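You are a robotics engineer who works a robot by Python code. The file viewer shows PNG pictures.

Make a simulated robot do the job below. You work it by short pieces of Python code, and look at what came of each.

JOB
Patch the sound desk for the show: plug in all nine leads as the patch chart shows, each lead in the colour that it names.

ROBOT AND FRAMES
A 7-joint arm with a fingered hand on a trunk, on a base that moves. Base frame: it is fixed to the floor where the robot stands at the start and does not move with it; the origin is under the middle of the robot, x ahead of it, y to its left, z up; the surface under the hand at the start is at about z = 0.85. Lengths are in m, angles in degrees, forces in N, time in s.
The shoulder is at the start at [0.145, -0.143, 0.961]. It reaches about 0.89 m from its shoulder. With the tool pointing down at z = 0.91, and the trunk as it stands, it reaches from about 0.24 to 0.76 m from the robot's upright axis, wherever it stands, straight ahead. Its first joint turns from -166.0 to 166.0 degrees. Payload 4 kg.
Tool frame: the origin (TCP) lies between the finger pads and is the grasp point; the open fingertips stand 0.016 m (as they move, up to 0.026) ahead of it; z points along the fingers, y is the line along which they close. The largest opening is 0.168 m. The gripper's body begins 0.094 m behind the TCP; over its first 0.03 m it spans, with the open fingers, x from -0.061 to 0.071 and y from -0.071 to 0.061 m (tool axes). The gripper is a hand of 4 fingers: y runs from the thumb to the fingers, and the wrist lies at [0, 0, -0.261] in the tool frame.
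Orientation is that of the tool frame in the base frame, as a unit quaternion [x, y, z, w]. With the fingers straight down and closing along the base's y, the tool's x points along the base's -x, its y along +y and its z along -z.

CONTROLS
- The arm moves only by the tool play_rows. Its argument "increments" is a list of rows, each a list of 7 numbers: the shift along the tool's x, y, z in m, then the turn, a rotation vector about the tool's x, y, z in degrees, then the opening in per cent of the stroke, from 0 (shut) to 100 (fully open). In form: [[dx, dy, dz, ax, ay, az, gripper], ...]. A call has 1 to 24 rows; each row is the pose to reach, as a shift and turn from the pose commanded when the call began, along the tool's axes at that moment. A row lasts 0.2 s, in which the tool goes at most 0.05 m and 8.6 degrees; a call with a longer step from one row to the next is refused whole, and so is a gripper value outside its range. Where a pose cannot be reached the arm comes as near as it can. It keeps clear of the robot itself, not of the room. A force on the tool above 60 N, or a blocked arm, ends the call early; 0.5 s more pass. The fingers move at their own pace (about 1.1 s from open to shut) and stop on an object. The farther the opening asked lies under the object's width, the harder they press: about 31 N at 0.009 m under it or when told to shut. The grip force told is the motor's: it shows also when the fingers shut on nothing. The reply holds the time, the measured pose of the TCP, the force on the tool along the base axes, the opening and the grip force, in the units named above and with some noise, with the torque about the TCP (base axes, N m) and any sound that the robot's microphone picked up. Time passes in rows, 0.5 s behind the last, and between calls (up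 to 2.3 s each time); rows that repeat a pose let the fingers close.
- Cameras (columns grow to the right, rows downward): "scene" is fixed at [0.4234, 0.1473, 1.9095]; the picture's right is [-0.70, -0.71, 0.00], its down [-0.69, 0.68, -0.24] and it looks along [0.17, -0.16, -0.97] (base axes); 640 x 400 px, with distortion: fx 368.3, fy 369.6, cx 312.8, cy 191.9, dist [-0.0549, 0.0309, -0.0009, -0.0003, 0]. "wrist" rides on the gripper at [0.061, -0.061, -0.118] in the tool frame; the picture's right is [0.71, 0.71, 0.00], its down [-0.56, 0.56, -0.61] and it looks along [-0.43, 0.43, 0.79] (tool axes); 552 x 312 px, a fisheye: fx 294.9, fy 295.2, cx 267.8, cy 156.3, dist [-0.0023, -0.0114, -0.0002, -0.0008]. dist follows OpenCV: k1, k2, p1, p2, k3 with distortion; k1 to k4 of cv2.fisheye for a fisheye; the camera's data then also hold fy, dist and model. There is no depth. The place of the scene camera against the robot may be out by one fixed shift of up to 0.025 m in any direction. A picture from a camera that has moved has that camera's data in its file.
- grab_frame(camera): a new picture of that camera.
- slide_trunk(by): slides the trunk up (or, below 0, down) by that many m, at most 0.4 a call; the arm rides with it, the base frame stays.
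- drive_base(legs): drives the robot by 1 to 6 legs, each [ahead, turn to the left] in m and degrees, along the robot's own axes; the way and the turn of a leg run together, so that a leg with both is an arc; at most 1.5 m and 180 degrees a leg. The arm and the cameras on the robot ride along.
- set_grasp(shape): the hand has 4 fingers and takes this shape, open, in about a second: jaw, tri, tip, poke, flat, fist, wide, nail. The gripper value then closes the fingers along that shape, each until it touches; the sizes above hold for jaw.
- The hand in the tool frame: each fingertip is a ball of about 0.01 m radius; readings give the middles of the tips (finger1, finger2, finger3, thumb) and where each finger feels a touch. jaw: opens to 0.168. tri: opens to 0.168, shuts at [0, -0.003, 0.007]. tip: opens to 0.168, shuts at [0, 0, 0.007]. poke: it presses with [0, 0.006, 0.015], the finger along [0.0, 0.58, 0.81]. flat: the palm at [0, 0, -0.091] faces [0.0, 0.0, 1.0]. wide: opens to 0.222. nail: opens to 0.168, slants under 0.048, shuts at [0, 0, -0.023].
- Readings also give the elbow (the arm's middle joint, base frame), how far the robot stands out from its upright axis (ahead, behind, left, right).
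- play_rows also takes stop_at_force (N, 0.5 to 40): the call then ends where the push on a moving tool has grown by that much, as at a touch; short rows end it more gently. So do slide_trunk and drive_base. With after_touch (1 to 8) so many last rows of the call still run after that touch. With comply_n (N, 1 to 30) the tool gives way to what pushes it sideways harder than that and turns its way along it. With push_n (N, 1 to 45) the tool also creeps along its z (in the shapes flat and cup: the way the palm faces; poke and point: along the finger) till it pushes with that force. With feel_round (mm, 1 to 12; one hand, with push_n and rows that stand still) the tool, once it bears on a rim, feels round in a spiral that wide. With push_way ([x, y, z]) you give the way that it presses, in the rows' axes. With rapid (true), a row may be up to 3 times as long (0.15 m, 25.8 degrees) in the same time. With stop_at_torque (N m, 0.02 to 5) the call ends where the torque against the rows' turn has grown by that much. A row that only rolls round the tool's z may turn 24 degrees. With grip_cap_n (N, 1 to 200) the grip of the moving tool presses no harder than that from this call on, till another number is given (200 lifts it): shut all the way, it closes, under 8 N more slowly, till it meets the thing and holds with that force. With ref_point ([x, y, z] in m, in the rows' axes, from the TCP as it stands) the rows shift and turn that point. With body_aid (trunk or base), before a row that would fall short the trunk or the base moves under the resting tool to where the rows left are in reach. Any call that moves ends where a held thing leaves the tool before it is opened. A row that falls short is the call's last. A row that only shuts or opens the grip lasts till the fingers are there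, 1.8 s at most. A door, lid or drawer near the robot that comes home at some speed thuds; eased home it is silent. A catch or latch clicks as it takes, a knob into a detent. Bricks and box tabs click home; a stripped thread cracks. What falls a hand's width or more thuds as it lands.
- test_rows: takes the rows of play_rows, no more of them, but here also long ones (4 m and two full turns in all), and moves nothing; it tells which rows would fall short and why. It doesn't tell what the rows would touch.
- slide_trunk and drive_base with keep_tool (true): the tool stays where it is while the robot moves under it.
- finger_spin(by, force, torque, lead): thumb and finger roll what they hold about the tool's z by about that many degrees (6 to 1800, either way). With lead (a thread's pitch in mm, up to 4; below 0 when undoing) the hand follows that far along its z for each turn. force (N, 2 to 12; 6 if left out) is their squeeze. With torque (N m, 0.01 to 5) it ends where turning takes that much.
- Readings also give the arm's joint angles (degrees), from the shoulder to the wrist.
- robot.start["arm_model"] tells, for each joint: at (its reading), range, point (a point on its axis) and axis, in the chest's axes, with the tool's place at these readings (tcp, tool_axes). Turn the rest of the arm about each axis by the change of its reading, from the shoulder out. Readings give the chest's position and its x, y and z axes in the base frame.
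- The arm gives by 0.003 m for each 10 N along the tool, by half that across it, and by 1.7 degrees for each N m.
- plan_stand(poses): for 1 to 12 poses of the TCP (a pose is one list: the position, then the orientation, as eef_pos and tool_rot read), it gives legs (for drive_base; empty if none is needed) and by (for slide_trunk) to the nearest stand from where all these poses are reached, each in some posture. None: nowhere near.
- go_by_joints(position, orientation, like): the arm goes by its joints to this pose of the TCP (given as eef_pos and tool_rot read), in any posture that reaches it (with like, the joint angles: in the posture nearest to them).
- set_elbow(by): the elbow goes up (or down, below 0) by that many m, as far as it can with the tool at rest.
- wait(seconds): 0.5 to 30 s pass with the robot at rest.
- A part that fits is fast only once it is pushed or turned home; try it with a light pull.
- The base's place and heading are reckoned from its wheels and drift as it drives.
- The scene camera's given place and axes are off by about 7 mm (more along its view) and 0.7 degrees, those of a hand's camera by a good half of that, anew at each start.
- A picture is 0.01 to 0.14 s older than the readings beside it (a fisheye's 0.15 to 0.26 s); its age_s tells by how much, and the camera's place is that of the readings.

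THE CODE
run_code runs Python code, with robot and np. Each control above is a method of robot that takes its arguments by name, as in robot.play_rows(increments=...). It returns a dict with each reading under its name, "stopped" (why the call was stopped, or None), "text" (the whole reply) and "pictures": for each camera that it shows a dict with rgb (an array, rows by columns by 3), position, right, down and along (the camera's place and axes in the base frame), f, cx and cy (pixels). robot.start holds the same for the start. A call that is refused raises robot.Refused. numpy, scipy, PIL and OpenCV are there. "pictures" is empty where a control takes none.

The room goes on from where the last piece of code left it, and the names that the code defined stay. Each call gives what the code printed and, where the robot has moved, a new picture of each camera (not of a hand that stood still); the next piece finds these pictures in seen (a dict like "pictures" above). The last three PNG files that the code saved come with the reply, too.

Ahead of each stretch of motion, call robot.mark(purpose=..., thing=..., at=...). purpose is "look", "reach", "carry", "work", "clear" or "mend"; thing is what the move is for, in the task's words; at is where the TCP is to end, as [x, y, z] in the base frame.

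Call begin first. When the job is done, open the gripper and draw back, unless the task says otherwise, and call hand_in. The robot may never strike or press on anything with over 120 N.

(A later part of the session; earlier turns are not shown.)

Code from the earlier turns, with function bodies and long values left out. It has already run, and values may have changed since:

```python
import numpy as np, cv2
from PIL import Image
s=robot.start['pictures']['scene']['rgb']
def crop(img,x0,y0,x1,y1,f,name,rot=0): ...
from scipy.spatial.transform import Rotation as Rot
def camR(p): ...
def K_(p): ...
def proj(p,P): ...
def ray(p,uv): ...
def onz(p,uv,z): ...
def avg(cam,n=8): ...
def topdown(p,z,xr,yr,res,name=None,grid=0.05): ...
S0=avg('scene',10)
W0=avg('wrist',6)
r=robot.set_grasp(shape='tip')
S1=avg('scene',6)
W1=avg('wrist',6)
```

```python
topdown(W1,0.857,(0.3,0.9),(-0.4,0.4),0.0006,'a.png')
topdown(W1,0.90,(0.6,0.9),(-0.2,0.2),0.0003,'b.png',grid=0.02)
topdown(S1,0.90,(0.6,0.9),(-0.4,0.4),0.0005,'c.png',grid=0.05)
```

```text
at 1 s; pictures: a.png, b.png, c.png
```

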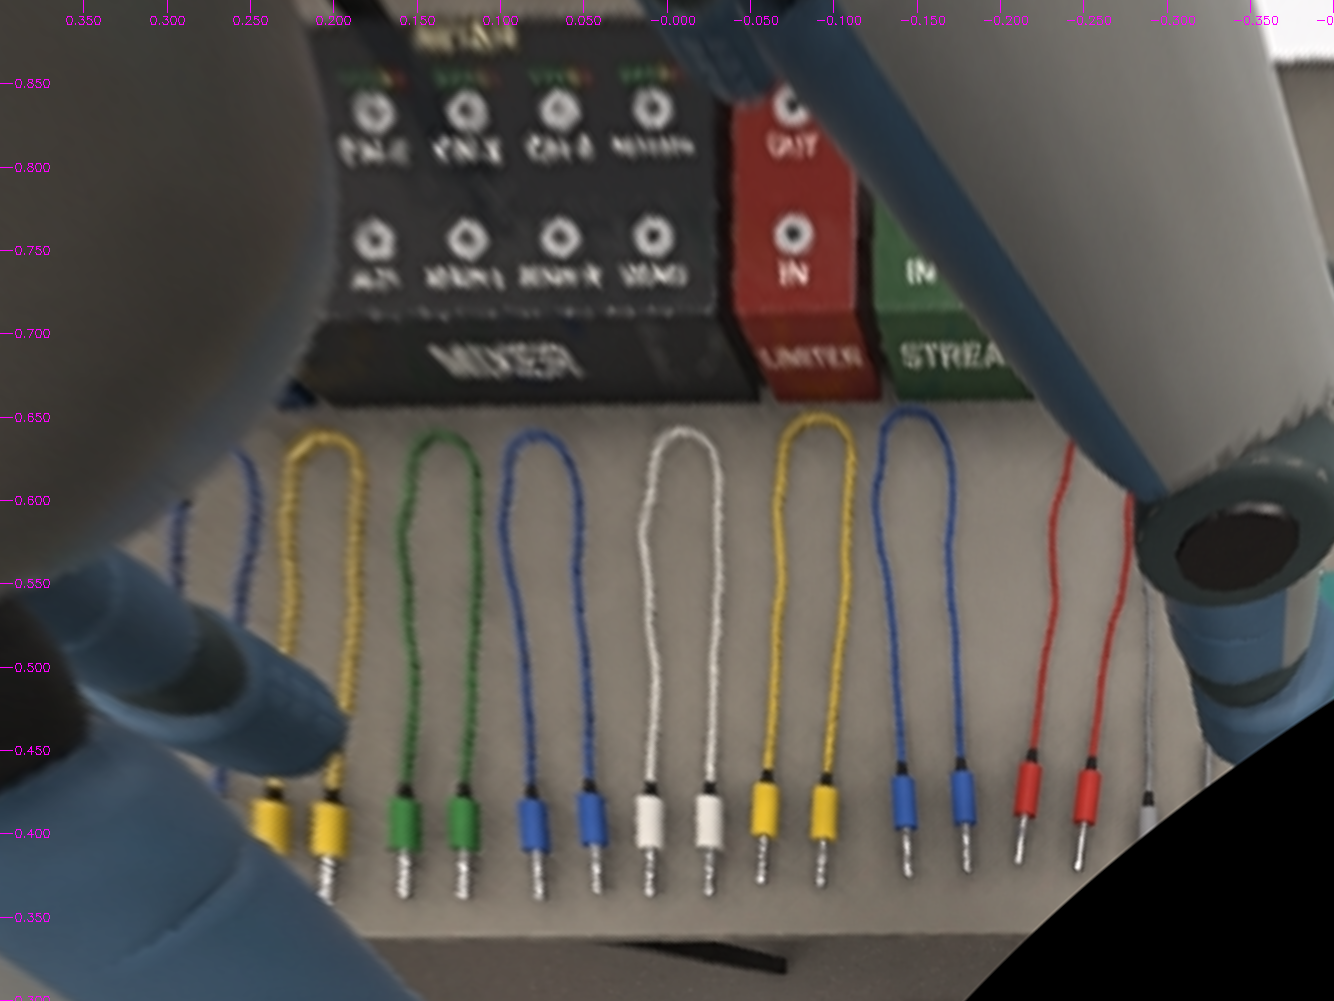

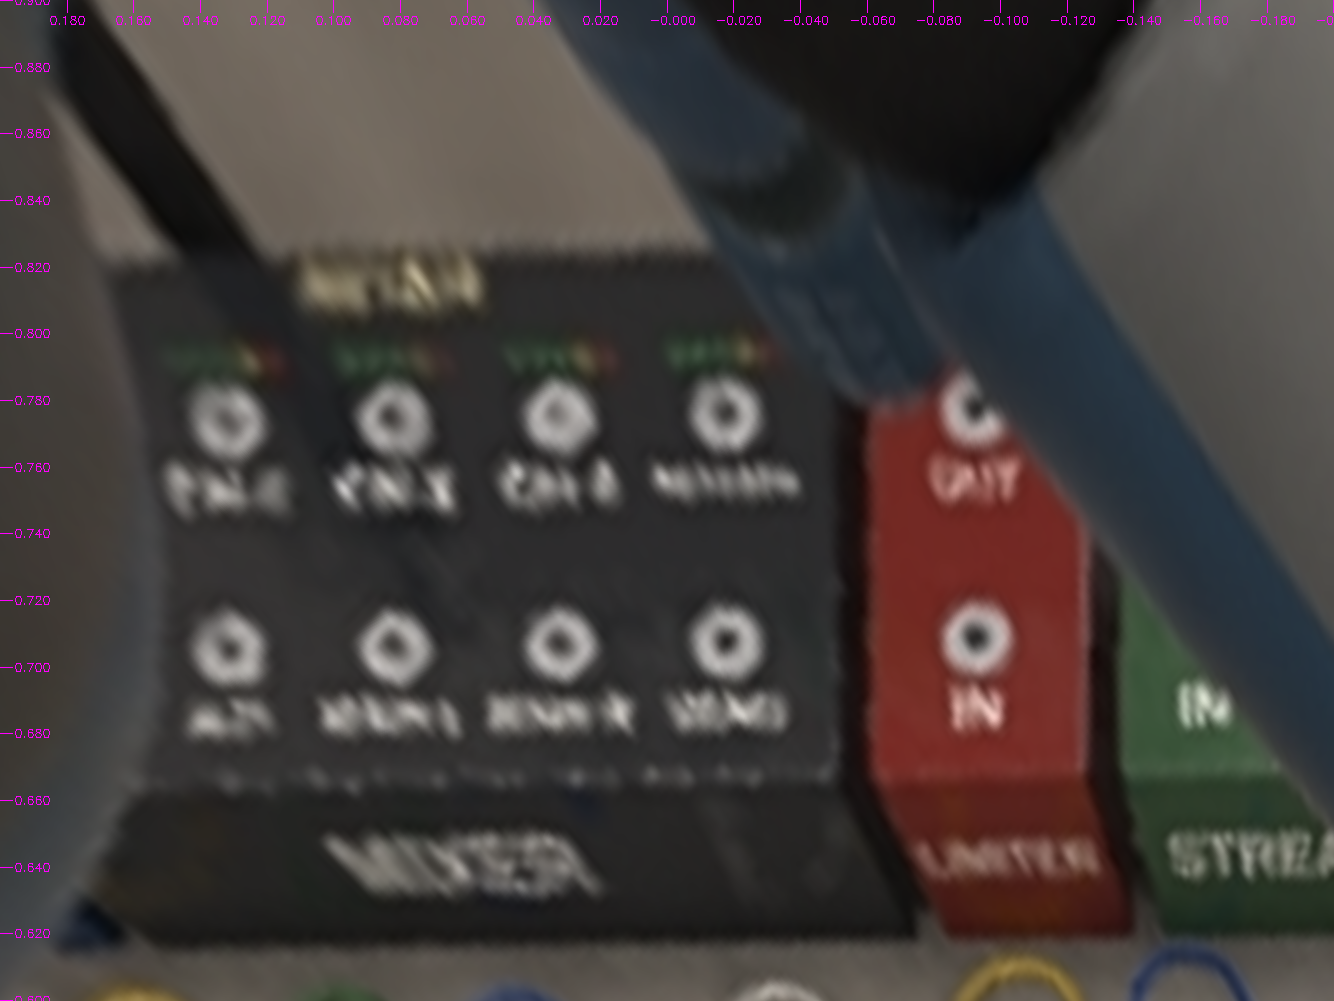

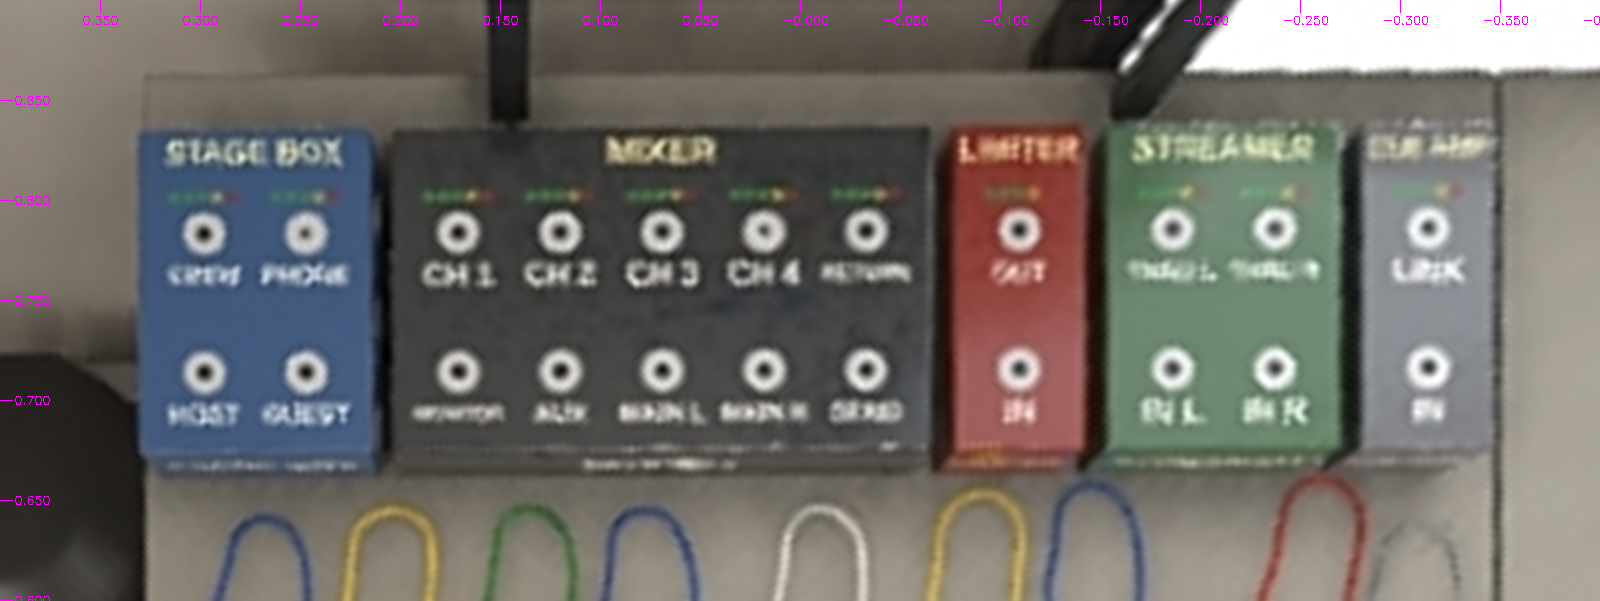

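```python
from scipy.optimize import least_squares
AM=robot.start['arm_model']
Q0=np.array(AM['at']); QR=np.array(AM['range']); PT=np.array(AM['point']); AX=np.array(AM['axis']); AX/=np.linalg.norm(AX,axis=1)[:,None]
TCP0=np.array(AM['tcp']); R0=np.array(AM['tool_axes']).T
def rodr(a,t):
    K=np.array([[0,-a[2],a[1]],[a[2],0,-a[0]],[-a[1],a[0],0]]); return np.eye(3)+np.sin(t)*K+(1-np.cos(t))*K@K
def fk(q,chest=np.array([0,0,1.04]),head=0,full=False):
    R=rodr([0,0,1],np.radians(head)); t=np.array(chest,float); pts=[];axs=[]
    for i in range(7):
        pts.append(R@PT[i]+t); axs.append(R@AX[i])
        Ri=rodr(AX[i],np.radians(q[i]-Q0[i])); t=t+R@(PT[i]-Ri@PT[i]); R=R@Ri
    if full: return R@TCP0+t,R@R0,np.array(pts),np.array(axs)
    return R@TCP0+t,R@R0
def ik(p,R,q0,chest=np.array([0,0,1.04]),head=0,it=80):
    q=np.array(q0,float)
    for k in range(it):
        a,B,pts,axs=fk(q,chest,head,True)
        e=np.r_[p-a,0.3*Rot.from_matrix(R@B.T).as_rotvec()]
        if np.linalg.norm(e)<2e-4: break
        J=np.r_[np.cross(axs,a-pts).T,0.3*axs.T]
        for rep in range(2):
            dq=np.degrees(J.T@np.linalg.solve(J@J.T+1e-4*np.eye(6),e))
            blk=((q<=QR[:,0]+2.01)&(dq<0))|((q>=QR[:,1]-2.01)&(dq>0))
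            if not blk.any(): break
            J=J*(~blk)
        q=np.clip(q+dq*min(1,20/np.abs(dq).max()),QR[:,0]+2,QR[:,1]-2)
    return q,np.linalg.norm(e)
U=-np.array([1,1,0])/np.sqrt(2)   # tool diagonal toward the pin
Zt=np.array([0,0,1.]); Wt=np.cross(Zt,U)
def handR(lean,yaw=0):
    # lean>0: fingers point toward the pin side (pick); lean<0: fingers point away (insert). yaw 0: pin side = -x
    l=np.radians(lean); z=np.array([-np.sin(l),0,-np.cos(l)]); u=np.array([-np.cos(l),0,np.sin(l)])
    return rodr([0,0,1],np.radians(yaw))@np.stack([u,np.cross(z,u),z],1)@np.stack([U,Wt,Zt],1).T
print(Wt, handR(0)@np.array([.061,-.061,0]))
rng=np.random.default_rng(0)
def best(p,R,chest,n=6):
    out=None
    for s in range(n):
        q0=[rng.uniform(-90,90),0,0,100,0,70,36]; q0[1]=-q0[0]
        q,e=ik(np.array(p),R,q0,np.array(chest))
        m=np.min(np.minimum(q-QR[:,0],QR[:,1]-q))
        sc=(e<1e-3)*1000-e*1000-abs(q[4])
        if out is None or sc>out[0]: out=(sc,q,e)
    return out[1].round(),round(out[2],4)
for ch in([0,0,1.04],[0.05,0,1.09]):
  print(ch)
  for y in(-0.32,-0.15,0,0.15,0.32):
    print(y,'pick',*best([0.41,y,0.87],handR(50),ch),'ins',*best([0.77,y,0.93],handR(-40),ch))
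```

```text
[ 0.70710678 -0.70710678  0.        ] [2.33310245e-18 8.62670273e-02 0.00000000e+00]
[0, 0, 1.04]
-0.32 pick [ 50. -18.  58.  67. -68. 113.  88.] 0.0232 ins [ 65. -42.  49.  60. -17.  32.  37.] 0.0002
-0.15 pick [ 64. -64.  51.  75.  -0. 104.  45.] 0.0001 ins [ 34. -25.  27.  97.  -6.  17.  40.] 0.0001
0 pick [  0.  -0.  34. 107.  -0.  89.  45.] 0.0002 ins [  2.  -4.  21. 106.   1.  13.  46.] 0.0001
0.15 pick [-64.  64.  50.  76.   1. 103.  44.] 0.0001 ins [-47.  42.  31.  90.   3.  19.  47.] 0.0001
0.32 pick [-57.  28.  59.  64.  59. 113.   9.] 0.0279 ins [-66.  44.  49.  59.  17.  33.  53.] 0.0
[0.05, 0, 1.09]
-0.32 pick [ 31.  -7.  61.  78.  82.  72. -52.] 0.0027 ins [ 74. -52.  46.  76. -15.  20.  33.] 0.0
-0.15 pick [ 68. -68.  50.  90.  -3.  91.  48.] 0.0001 ins [ 70. -71.  37.  90.   1.  12.  46.] 0.0002
0 pick [  8. -11.  36. 119.  -7.  75.  54.] 0.0 ins [ 48. -69.  31. 101.  13.   9.  59.] 0.0
0.15 pick [-65.  65.  49.  92.   0.  89.  45.] 0.0001 ins [-46.  41.  27. 108.   3.   5.  49.] 0.0
0.32 pick [-30.   7.  61.  78. -82.  72. 142.] 0.0026 ins [-74.  52.  46.  76.  15.  20.  57.] 0.0
at 1 s; pictures: none, as the robot has not moved
```

```python
import time
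def feas(p,R,chest,head=0):
    for q1 in(0,60,-60):
      for q5 in (0,50,-50):
        q,e=ik(np.array(p),R,[q1,-q1,40,100,q5,70,45],np.array(chest),head,it=40)
        if e<1e-3: return q
    return None
t=time.time()
for ch in([0,0,1.09],[0.07,0,1.09]):
  for lean in(35,45,55):
    print(ch,lean)
    for y in(0,0.15,0.25,0.32):
        print('  y',y,''.join('%4d'%h if feas([0.41,y,0.87],handR(lean,h),ch) is not None else '   .' for h in range(-60,91,15)))
print(time.time()-t)
```

```text
[0, 0, 1.09] 35
  y 0  -60 -45 -30 -15   0  15  30  45  60  75  90
  y 0.15  -60 -45 -30 -15   0  15  30  45  60  75  90
  y 0.25  -60 -45 -30 -15   0  15  30  45  60  75  90
  y 0.32  -60 -45 -30 -15   0  15  30  45  60  75  90
[0, 0, 1.09] 45
  y 0  -60 -45 -30 -15   0  15  30  45  60  75  90
  y 0.15  -60 -45 -30 -15   0  15  30  45  60  75  90
  y 0.25  -60 -45 -30 -15   0  15  30  45  60  75  90
  y 0.32  -60 -45 -30 -15   0  15  30  45  60  75   .
[0, 0, 1.09] 55
  y 0  -60 -45 -30 -15   0  15  30  45  60  75  90
  y 0.15  -60 -45 -30 -15   0  15  30  45  60  75  90
  y 0.25  -60 -45 -30   .   0  15  30  45  60  75   .
  y 0.32  -60 -45 -30   .   .   .   .  45   .   .   .
[0.07, 0, 1.09] 35
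  y 0  -60 -45 -30 -15   0  15  30  45  60  75  90
  y 0.15  -60 -45 -30 -15   0  15  30  45  60  75  90
  y 0.25  -60 -45 -30 -15   0  15  30  45  60  75  90
  y 0.32  -60 -45 -30 -15   0  15  30  45  60  75  90
[0.07, 0, 1.09] 45
  y 0  -60 -45 -30 -15   0  15  30  45  60  75  90
  y 0.15  -60 -45 -30 -15   0  15  30  45  60  75  90
  y 0.25  -60 -45 -30 -15   0  15  30  45  60  75  90
  y 0.32  -60 -45 -30 -15   0  15  30  45  60  75  90
[0.07, 0, 1.09] 55
  y 0  -60 -45 -30 -15   0  15  30  45  60  75  90
  y 0.15  -60 -45 -30 -15   0  15  30  45  60  75  90
  y 0.25  -60 -45 -30 -15   0  15  30  45  60  75  90
  y 0.32  -60 -45 -30 -15   .  15  30  45  60  75  90
6.613515615463257
at 1 s; pictures: none, as the robot has not moved
```

```python
from scipy.interpolate import CubicSpline, PchipInterpolator
from scipy.spatial.transform import Slerp
ST={'r':r,'g':100}
def pose(r=None):
    r=r or ST['r']; return np.array(r['eef_pos']),Rot.from_quat(r['tool_rot']).as_matrix()
def brief(r):
    print('t',r['clock'],'stop:',r['stopped'],'| p',r['eef_pos'],'F',r['wrist_force'],'T',r['ft_torque'],'gap',r['finger_gap'],'gf',r['finger_force'],'q',r['joint angles'],'chest z',r['chest position'][2])
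    std=('stopped','text','clock','eef_pos','tool_rot','wrist_force','ft_torque','finger_gap','finger_force','shape','fingertips','joint angles','elbow','trunk travel left (down, up)','robot x, y, heading','stands out','chest position','chest axes','pictures')
    for l in r['text'].split('\n'):
        if l.split(':')[0] not in std: print('   ',l)
def torows(poses,base=None):
    p0,Rb=base or pose()
    return [[*map(float,Rb.T@(p-p0)),*map(float,np.degrees(Rot.from_matrix(Rb.T@R).as_rotvec())),float(g)] for p,R,g in poses]
def mkpath(wps,v=0.04,w=7.5,start=None,blend=0.03):
    # wps: list of (p,R,g); rounded polyline, eased at both ends
    p0,Rb=start or pose(); P=[p0]+[np.array(a[0],float) for a in wps]; Rs=[Rb]+[a[1] for a in wps]; G=[ST['g']]+[a[2] for a in wps]
    d=[max(np.linalg.norm(P[i+1]-P[i])/v,np.degrees(Rot.from_matrix(Rs[i].T@Rs[i+1]).magnitude())/w,1e-3) for i in range(len(wps))]
    s=np.r_[0,np.cumsum(d)]; T=s[-1]; n=int(np.ceil(T+1.0)) if T>0.5 else 1
    wt=np.ones(n)
    if n>=3: wt[0]=0.55; wt[-1]=0.45
    ss=np.minimum(np.cumsum(wt)/wt.sum()*T,T)
    pos=PchipInterpolator(s,np.array(P))(ss) if len(wps)>1 else P[0]+np.outer(ss/T,P[1]-P[0])
    rot=Slerp(s,Rot.from_matrix(np.array(Rs)))(ss).as_matrix(); g=np.interp(ss,s,G)
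    return list(zip(pos,rot,g))
def play(rows,quiet=False,**kw):
    r=robot.play_rows(increments=rows,**kw); ST['r']=r; ST['g']=rows[-1][6]
    if not quiet: brief(r)
    return r
def go(wps,v=0.04,w=7.5,test=False,**kw):
    ps=mkpath(wps,v,w)
    if test:
        idx=np.unique(np.linspace(0,len(ps)-1,min(24,len(ps))).round().astype(int))
        print(len(ps),robot.test_rows(increments=torows([ps[i] for i in idx]))['text']); return
    k=int(np.ceil(len(ps)/24)); m=int(np.ceil(len(ps)/k))
    for i in range(0,len(ps),m):
        r=play(torows(ps[i:i+m]),**kw)
        if r['stopped']: break
    return r
def pct(a): return 100*2*(a*np.sqrt(2)-0.01)/0.168
def pinch_t(a): return -U*a+np.array([0,0,0.007])   # middle of the rear pair, tool frame
def tcp_for(pt,R,a=0.0167): return np.array(pt)-R@pinch_t(a)
R=handR(48,-2)
tgt=tcp_for([0.425,-0.059,0.862+0.06],R)
print(tgt,pct(0.02))
go([(tgt,R,pct(0.02))],test=True)
```

```text
[ 0.41903117 -0.05879156  0.93909443] 21.766989580311787
20 every row is in reach
fingertips at the last pose, as now bent (base frame): [[0.488, 0.023, 0.882], [0.457, -0.127, 0.885], [0.368, -0.142, 1.008], [0.374, 0.008, 0.983]]
at 1 s; pictures: scene, wrist
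```

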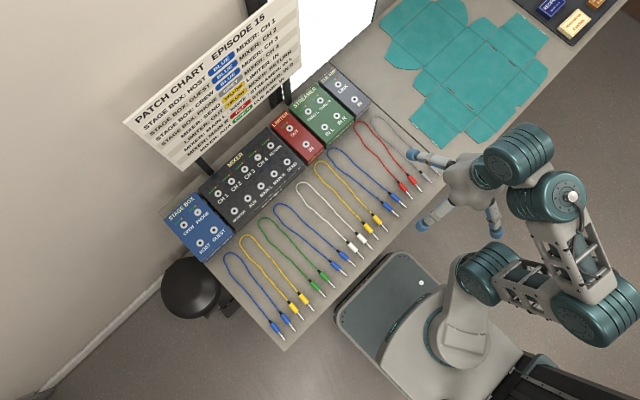

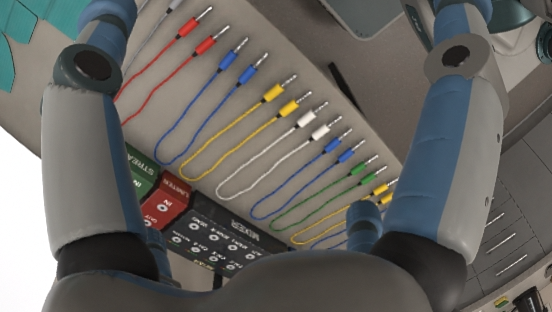

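```python
robot.mark(purpose='reach',thing='first plug of the middle yellow lead',at=[0.416,-0.059,0.879])
r=robot.set_grasp(shape='jaw'); ST['r']=r
r=go([(tgt,R,pct(0.02))])
print(r['fingertips'])
def snap(n=5):
    p=avg('wrist',n)
    # tool pose from the camera's nominal place
    Rc=camR(p); Rt=Rc@CAMR.T; u,_,vt=np.linalg.svd(Rt); Rt=u@vt
    p['Rt']=Rt; p['pt']=p['position']-Rt@CAMP
    return p
pw=r['pictures']['wrist']; p_,R_=pose(r)
print(R_.T@(pw['position']-p_), R_.T@camR(pw))
pw=robot.start['pictures']['wrist']; p_,R_=pose(robot.start)
print(R_.T@(pw['position']-p_), R_.T@camR(pw))
W2=avg('wrist',6); r2=r
crop(W2['rgb'],0,0,552,312,3,'b.png')
```

```text
t 6.3 stop: None | p [0.4219, -0.0586, 0.9382] F [-0.5, -0.3, -0.3] T [-0.03, 0.01, 0.02] gap 0.04 gf 3.6 q [15.4, -8.3, 27.0, 101.1, -22.1, 100.4, 63.5] chest z 1.0398
    joints allow a turn about the tool's z of: [150.0, -260.0]
[[0.0241, 0.0, 0.0049], [-0.0002, 0.0243, 0.0051], [-0.0238, -0.0007, 0.0043], [-0.0004, -0.0265, 0.0049]]
Traceback (most recent call last):
  File "code8", line 12, in <module>
    pw=r['pictures']['wrist']; p_,R_=pose(r)
       ~~~~~~~~~~~~~^^^^^^^^^
KeyError: 'wrist'
at 6 s; pictures: scene, wrist
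```

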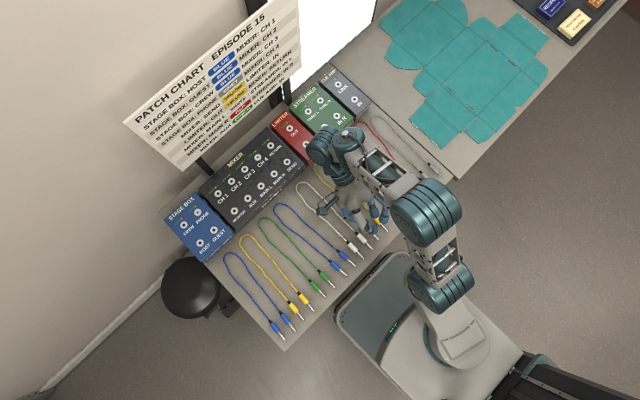

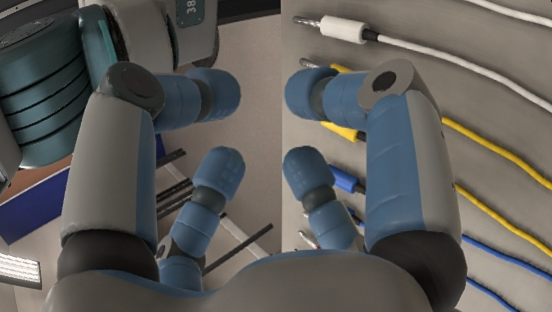

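```python
g=robot.grab_frame(camera='wrist'); print({k:v for k,v in g.items() if k!='pictures'})
r=robot.wait(seconds=0.5); ST['r']=r; print(r['text'])
W2=avg('wrist',6); r2=r
p_,R_=pose(r); print(R_.T@(W2['position']-p_), R_.T@camR(W2))
print('rot err',np.degrees(Rot.from_matrix(R_@R.T).as_rotvec()))
p_,R_=pose(robot.start); print(R_.T@(W0['position']-p_), R_.T@camR(W0))
im=cv2.resize(W2['rgb'],None,fx=3,fy=3,interpolation=cv2.INTER_CUBIC)
p_,R_=pose(r)
for t in r['fingertips']:
    c=p_+R_@np.array(t); uv=proj(W2,c); d=np.linalg.norm(c-W2['position'])
    cv2.circle(im,tuple(((uv+0.5)*3-0.5).round().astype(int)),int(3*295*0.01/d),(255,0,0),1)
Image.fromarray(im).save('b.png')
S2=avg('scene',4); crop(S2['rgb'],280,110,440,270,6,'a.png')
```

```text
{'stopped': None, 'text': 'taken', 'taken': ''}
clock: 6.8
eef_pos: [0.4217, -0.0585, 0.9384]
tool_rot: [0.85, 0.335, -0.372, -0.16]
wrist_force: [0.7, 0.2, 0.0]
mean force: [0.2, 0.28, 0.42]
ft_torque: [-0.01, -0.03, 0.02]
finger_gap: 0.0335
finger_force: 0.0
shape: jaw
fingertips: [[0.013, 0.0, 0.0001], [-0.0002, 0.0131, -0.0002], [-0.0141, 0.0009, 0.0002], [0.0, -0.0193, 0.0032]]
joint angles: [15.6, -8.5, 26.9, 101.2, -22.2, 100.4, 63.5]
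elbow: [0.3705, -0.0622, 1.2581]
trunk travel left (down, up): [-0.525, 0.065]
robot x, y, heading: [-0.0014, -0.0028, 0.1]
stands out: [0.672, 0.255, 0.267, 0.267]
chest position: [-0.0004, -0.0005, 1.0398]
chest axes: [[1.0, 0.0, 0.0], [0.0, 1.0, 0.0], [0.0, 0.0, 1.0]]
[ 0.06046959 -0.06033382 -0.11719726] [[ 0.70696994 -0.55700949 -0.43584572]
 [ 0.70729438  0.55938262  0.43233068]
 [ 0.00308621 -0.61394434  0.78939306]]
rot err [-0.16708044 -0.18591103  0.09202002]
[ 0.06185775 -0.06107664 -0.11767664] [[ 0.70648217 -0.55678757 -0.43684486]
 [ 0.70771438  0.55798631  0.43322876]
 [ 0.00261438 -0.61531369  0.78832876]]
at 7 s; pictures: scene, wrist, b.png, a.png
```

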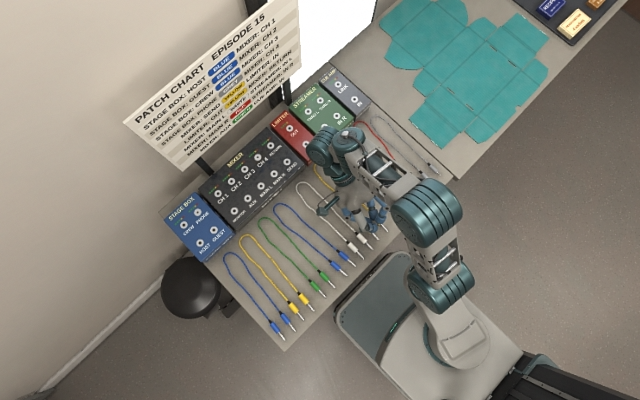

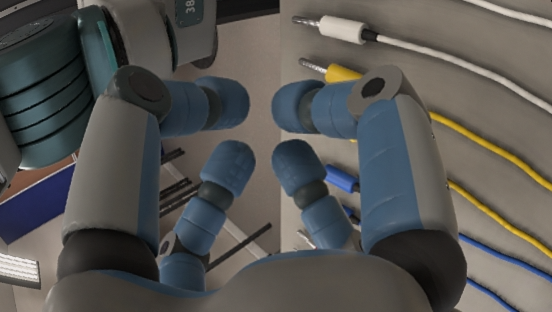

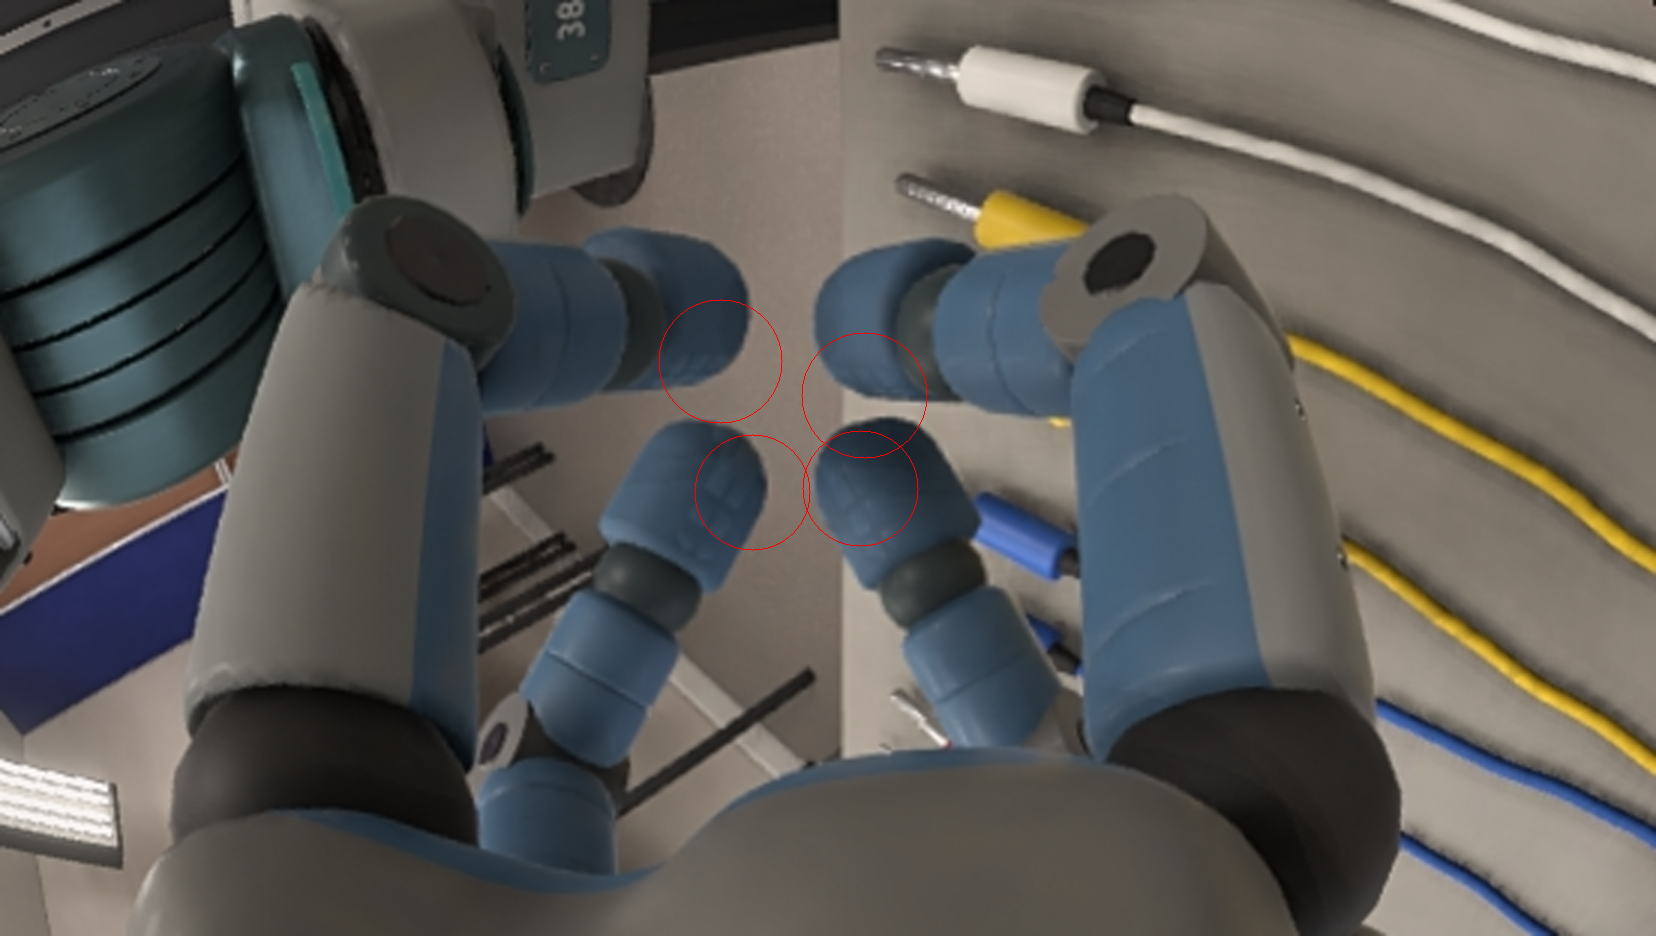

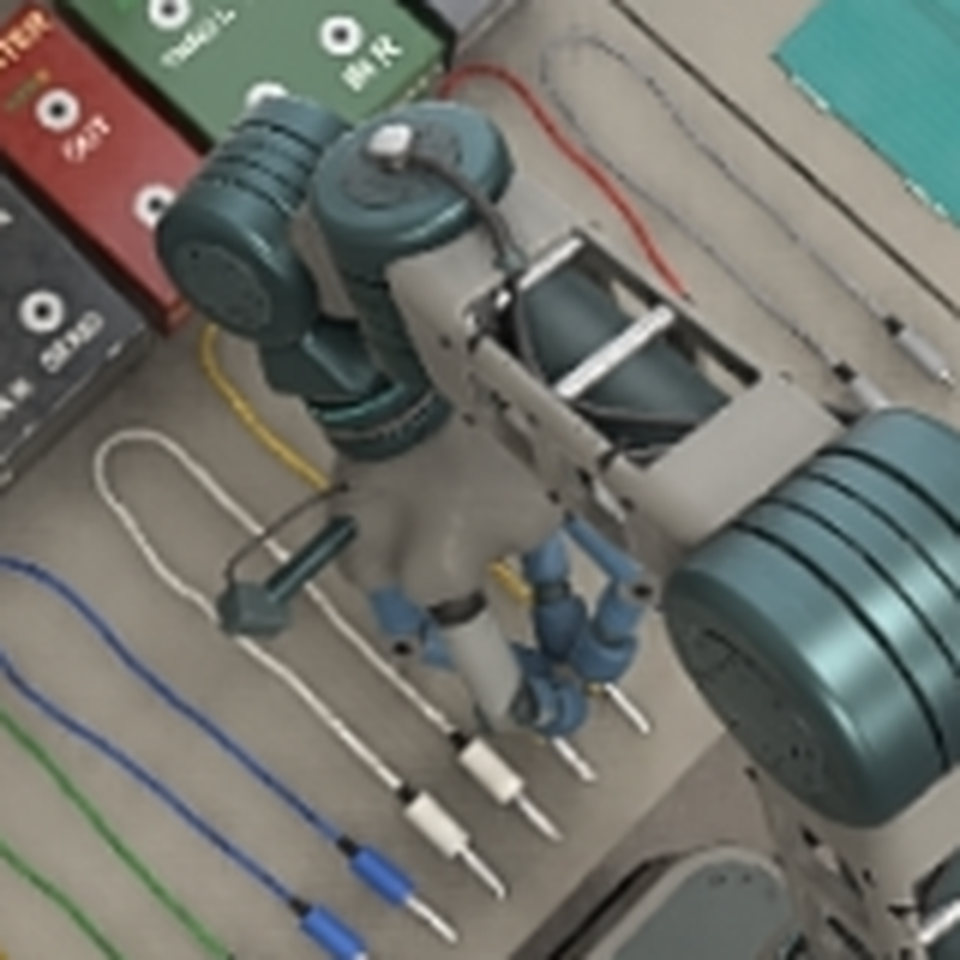

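```python
r=robot.wait(seconds=0.5); ST['r']=r; print(r['text'])
W2=avg('wrist',6); r2=r
def show(p,r=None,name='b.png',f=3,pts=None,box=None):
    im=cv2.resize(p['rgb'],None,fx=f,fy=f,interpolation=cv2.INTER_CUBIC)
    if r is not None:
        p_,R_=pose(r)
        for t in r['fingertips']:
            c=p_+R_@np.array(t); uv=proj(p,c); d=np.linalg.norm(c-p['position'])
            cv2.circle(im,tuple(((uv+0.5)*f-0.5).round().astype(int)),int(f*295*0.01/d),(255,0,0),1)
    if pts is not None:
        for uv in np.asarray(pts).reshape(-1,2): cv2.circle(im,tuple(((uv+0.5)*f-0.5).round().astype(int)),1,(255,0,255),-1)
    if box: im=im[box[1]*f:box[3]*f,box[0]*f:box[2]*f]
    Image.fromarray(im).save(name)
show(W2,r)
```

```text
clock: 7.3
eef_pos: [0.4217, -0.0585, 0.9385]
tool_rot: [0.85, 0.335, -0.372, -0.16]
wrist_force: [-0.2, -1.3, 0.5]
mean force: [-0.29, 0.03, 0.02]
ft_torque: [0.0, -0.01, -0.02]
finger_gap: 0.035
finger_force: 0.1
shape: jaw
fingertips: [[0.0267, -0.0005, 0.0067], [0.0004, 0.0271, 0.0081], [-0.0269, -0.0005, 0.0073], [-0.0003, -0.0268, 0.0071]]
joint angles: [15.6, -8.5, 26.9, 101.2, -22.2, 100.4, 63.5]
elbow: [0.3705, -0.0622, 1.2581]
trunk travel left (down, up): [-0.525, 0.065]
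robot x, y, heading: [-0.0014, -0.0028, 0.1]
stands out: [0.672, 0.255, 0.267, 0.267]
chest position: [-0.0003, -0.0005, 1.0398]
chest axes: [[1.0, 0.0, 0.0], [0.0, 1.0, 0.0], [0.0, 0.0, 1.0]]
at 7 s; pictures: scene, wrist, b.png
```

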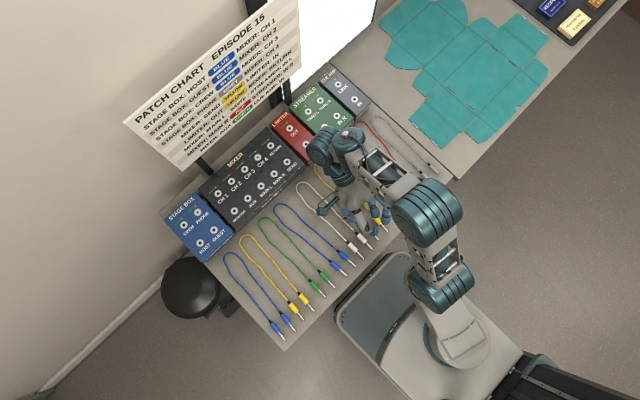

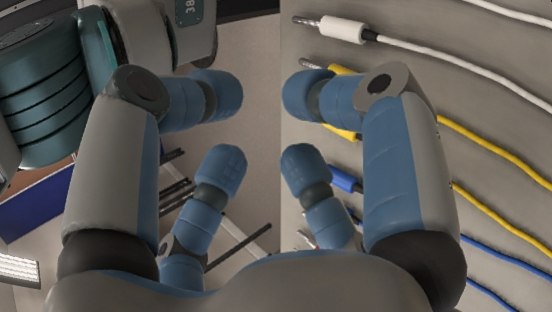

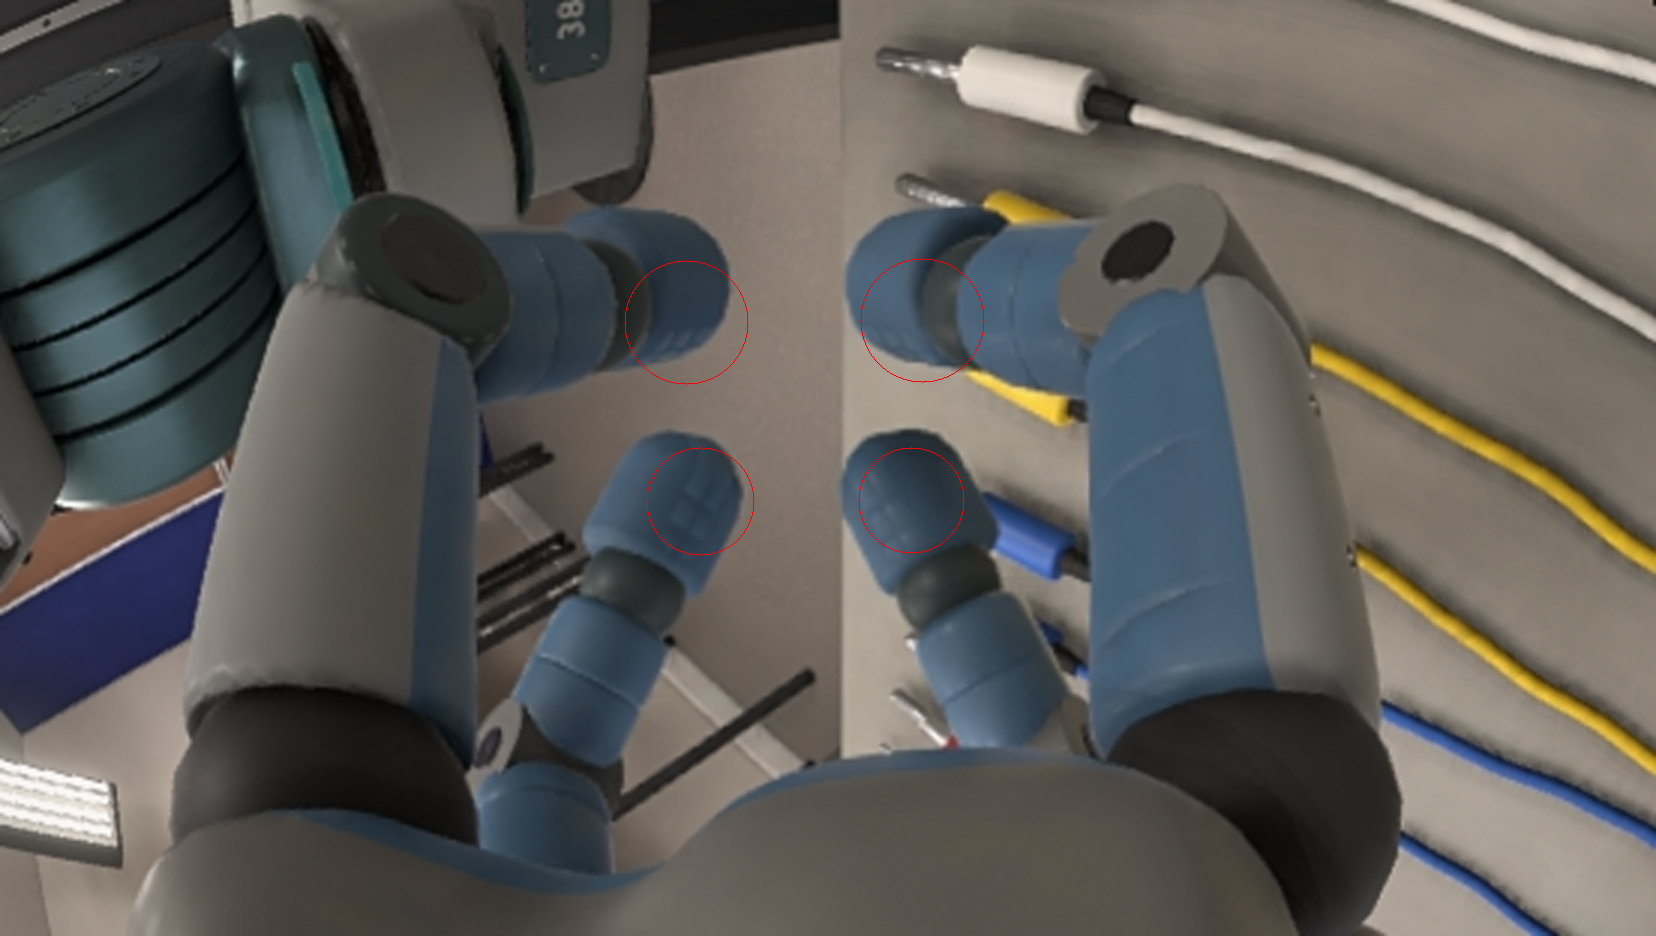

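```python
from scipy.ndimage import map_coordinates, gaussian_filter1d
def corr(p,c):
    q=dict(p); Rc=camR(p); u,_,vt=np.linalg.svd(Rc); Rc=u@vt
    q['position']=p['position']+Rc@np.array(c[:3]); Rn=Rc@Rot.from_rotvec(c[3:6]).as_matrix()
    q['right'],q['down'],q['along']=Rn.T; return q
def unit(v): v=np.asarray(v,float); return v/np.linalg.norm(v,axis=-1,keepdims=True)
def plug_edges(C,S,d,dim,pin=True):
    # outline samples: points, and points a little outward of them
    rb,Lb,rp,Lp=dim; v=C-S; n=v-d*(v@d); D=np.linalg.norm(n); n=n/D; m=np.cross(d,n); P=[];T=[];K=[]
    for r_,ss,k in((rb,-np.linspace(0.1,0.9,9)*Lb,0),(rp,np.linspace(0.25,0.8,7)*Lp,1)):
        if k==1 and not pin: continue
        for sg in(1,-1):
            o=n*(r_/D)+sg*m*np.sqrt(1-(r_/D)**2)
            for s in ss: P.append(S+d*s+r_*o); T.append(d); K.append(k)
    for s,sg,k in((0,1,2),(-Lb,-1,3)):
        facing=((C-(S+d*s))@d)*sg>0
        for a in np.radians([-62,-50,-38,38,50,62] if facing else [-60,-45,-30,-15,0,15,30,45,60]):
            o=(-n if facing else n)*np.cos(a)+m*np.sin(a); P.append(S+d*s+rb*o); T.append(np.cross(d,o)); K.append(k)
    if pin:
        c=S+d*(Lp-rp); w=unit(c-C); e1=unit(d-w*(d@w)); e2=np.cross(w,e1)
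        for a in np.radians([-40,-20,0,20,40]):
            o=e1*np.cos(a)+e2*np.sin(a); P.append(c+rp*o); T.append(np.cross(w,o)); K.append(4)
    return np.array(P),np.array(T),np.array(K)
def ring_edges(c,rad,n=20):
    a=np.arange(n)*2*np.pi/n; o=np.c_[np.cos(a),np.sin(a),0*a]
    return np.array(c)+rad*o,np.c_[-o[:,1],o[:,0],0*a],np.zeros(n,int)
def search(p,P,T,rng_,thr=5,bad=None):
    uv=proj(p,P); t=unit(proj(p,P+1e-4*T)-uv); nr=np.c_[-t[:,1],t[:,0]]
    s=np.arange(-rng_-1.5,rng_+1.51,0.25); img=p['rgb'].astype(np.float32)
    prof=0
    for o in(-0.7,0,0.7):
        xy=uv[:,None]+nr[:,None]*s[None,:,None]+o*t[:,None]
        prof=prof+cv2.remap(img,xy[...,0].astype(np.float32),xy[...,1].astype(np.float32),cv2.INTER_CUBIC)/3
    g=np.linalg.norm(gaussian_filter1d(prof,2,axis=1,order=1),axis=2)*4
    sc=g*np.exp(-0.5*(s/(rng_*1.0))**2); pk=np.zeros_like(g,bool); pk[:,1:-1]=(g[:,1:-1]>=g[:,:-2])&(g[:,1:-1]>g[:,2:]); pk&=np.abs(s)<=rng_
    i=np.argmax(sc*pk,1); ok=pk.any(1); i=np.clip(i,1,len(s)-2); j=np.arange(len(P))
    a,b,c=g[j,i-1],g[j,i],g[j,i+1]; off=s[i]+0.25*np.clip(0.5*(a-c)/np.minimum(a-2*b+c,-1e-6),-1,1)
    H,W=img.shape[:2]; ok&=(b>thr)&(uv[:,0]>3)&(uv[:,0]<W-4)&(uv[:,1]>3)&(uv[:,1]<H-4)
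    if bad is not None: ok&=~bad[np.clip(uv[:,1].round().astype(int),0,H-1),np.clip(uv[:,0].round().astype(int),0,W-1)]
    return uv+nr*off[:,None],nr,ok*np.clip(b/20,0.3,1)
def efit(model,x0,scale,prior,ranges=(4,2.5,1.5,1.2),sig=0.25):
    # model(x) -> list of (camera,P,T,bad); prior(x) -> residuals
    x=np.array(x0,float); scale=np.array(scale,float)
    for rg in ranges:
        obs=[search(c,P,T,rg,bad=b) for c,P,T,b in model(x)]; ns=[len(o[0]) for o in obs]; sg=max(sig,rg/6)
        def res(y):
            x_=y*scale; out=[]
            for (c,P,T,b),(e,nr,w) in zip(model(x_),obs):
                if len(P)!=len(e): out.append(np.zeros(len(e))); continue
                d=((proj(c,P)-e)*nr).sum(1)/sg; out.append(w*np.sign(d)*np.sqrt(np.log1p(d*d/2)*2))
            return np.concatenate(out+[np.atleast_1d(prior(x_))])
        s=least_squares(res,x/scale,method='trf',diff_step=None,max_nfev=15); x=s.x*scale
    dd=np.concatenate([((proj(c,P)-e)*nr).sum(1)[w>0] for (c,P,T,b),(e,nr,w) in zip(model(x),obs) if len(P)==len(e)])
    sd=np.sqrt(np.diag(np.linalg.pinv(s.jac.T@s.jac)))*scale
    return x,sd,(len(dd),round(float(np.median(np.abs(dd))),2))
def polymask(polys,f=3):
    m=np.zeros((312,552),np.uint8)
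    for q in polys: cv2.fillPoly(m,[(np.array(q)/f).round().astype(np.int32)],1)
    return cv2.dilate(m,np.ones((5,5),np.uint8))>0
# rough plug shoulders from the start wrist picture
PL0={'G1':(0.389,0.1575,0),'G2':(0.389,0.122,0),'B3':(0.389,0.079,3),'B4':(0.392,0.044,4),'W1':(0.391,0.010,0),'W2':(0.391,-0.025,0),'Y3':(0.398,-0.058,-2),'Y4':(0.396,-0.094,-2),'B5':(0.402,-0.143,3),'B6':(0.405,-0.179,2),'R1':(0.411,-0.215,-7),'R2':(0.405,-0.251,-6)}
def lying(x,y,h,zt,dim): return np.array([x,y,zt+dim[0]]),np.array([-np.cos(np.radians(h)),-np.sin(np.radians(h)),0])
dim=[0.007,0.032,0.0032,0.029]
for nm,p in(('a.png',W1),('b.png',W2)):
    show(p,None,nm,pts=np.concatenate([proj(p,plug_edges(p['position'],*lying(*v,0.85,dim),dim)[0]) for v in PL0.values()]))
```

```text
at 7 s; pictures: a.png, b.png
```

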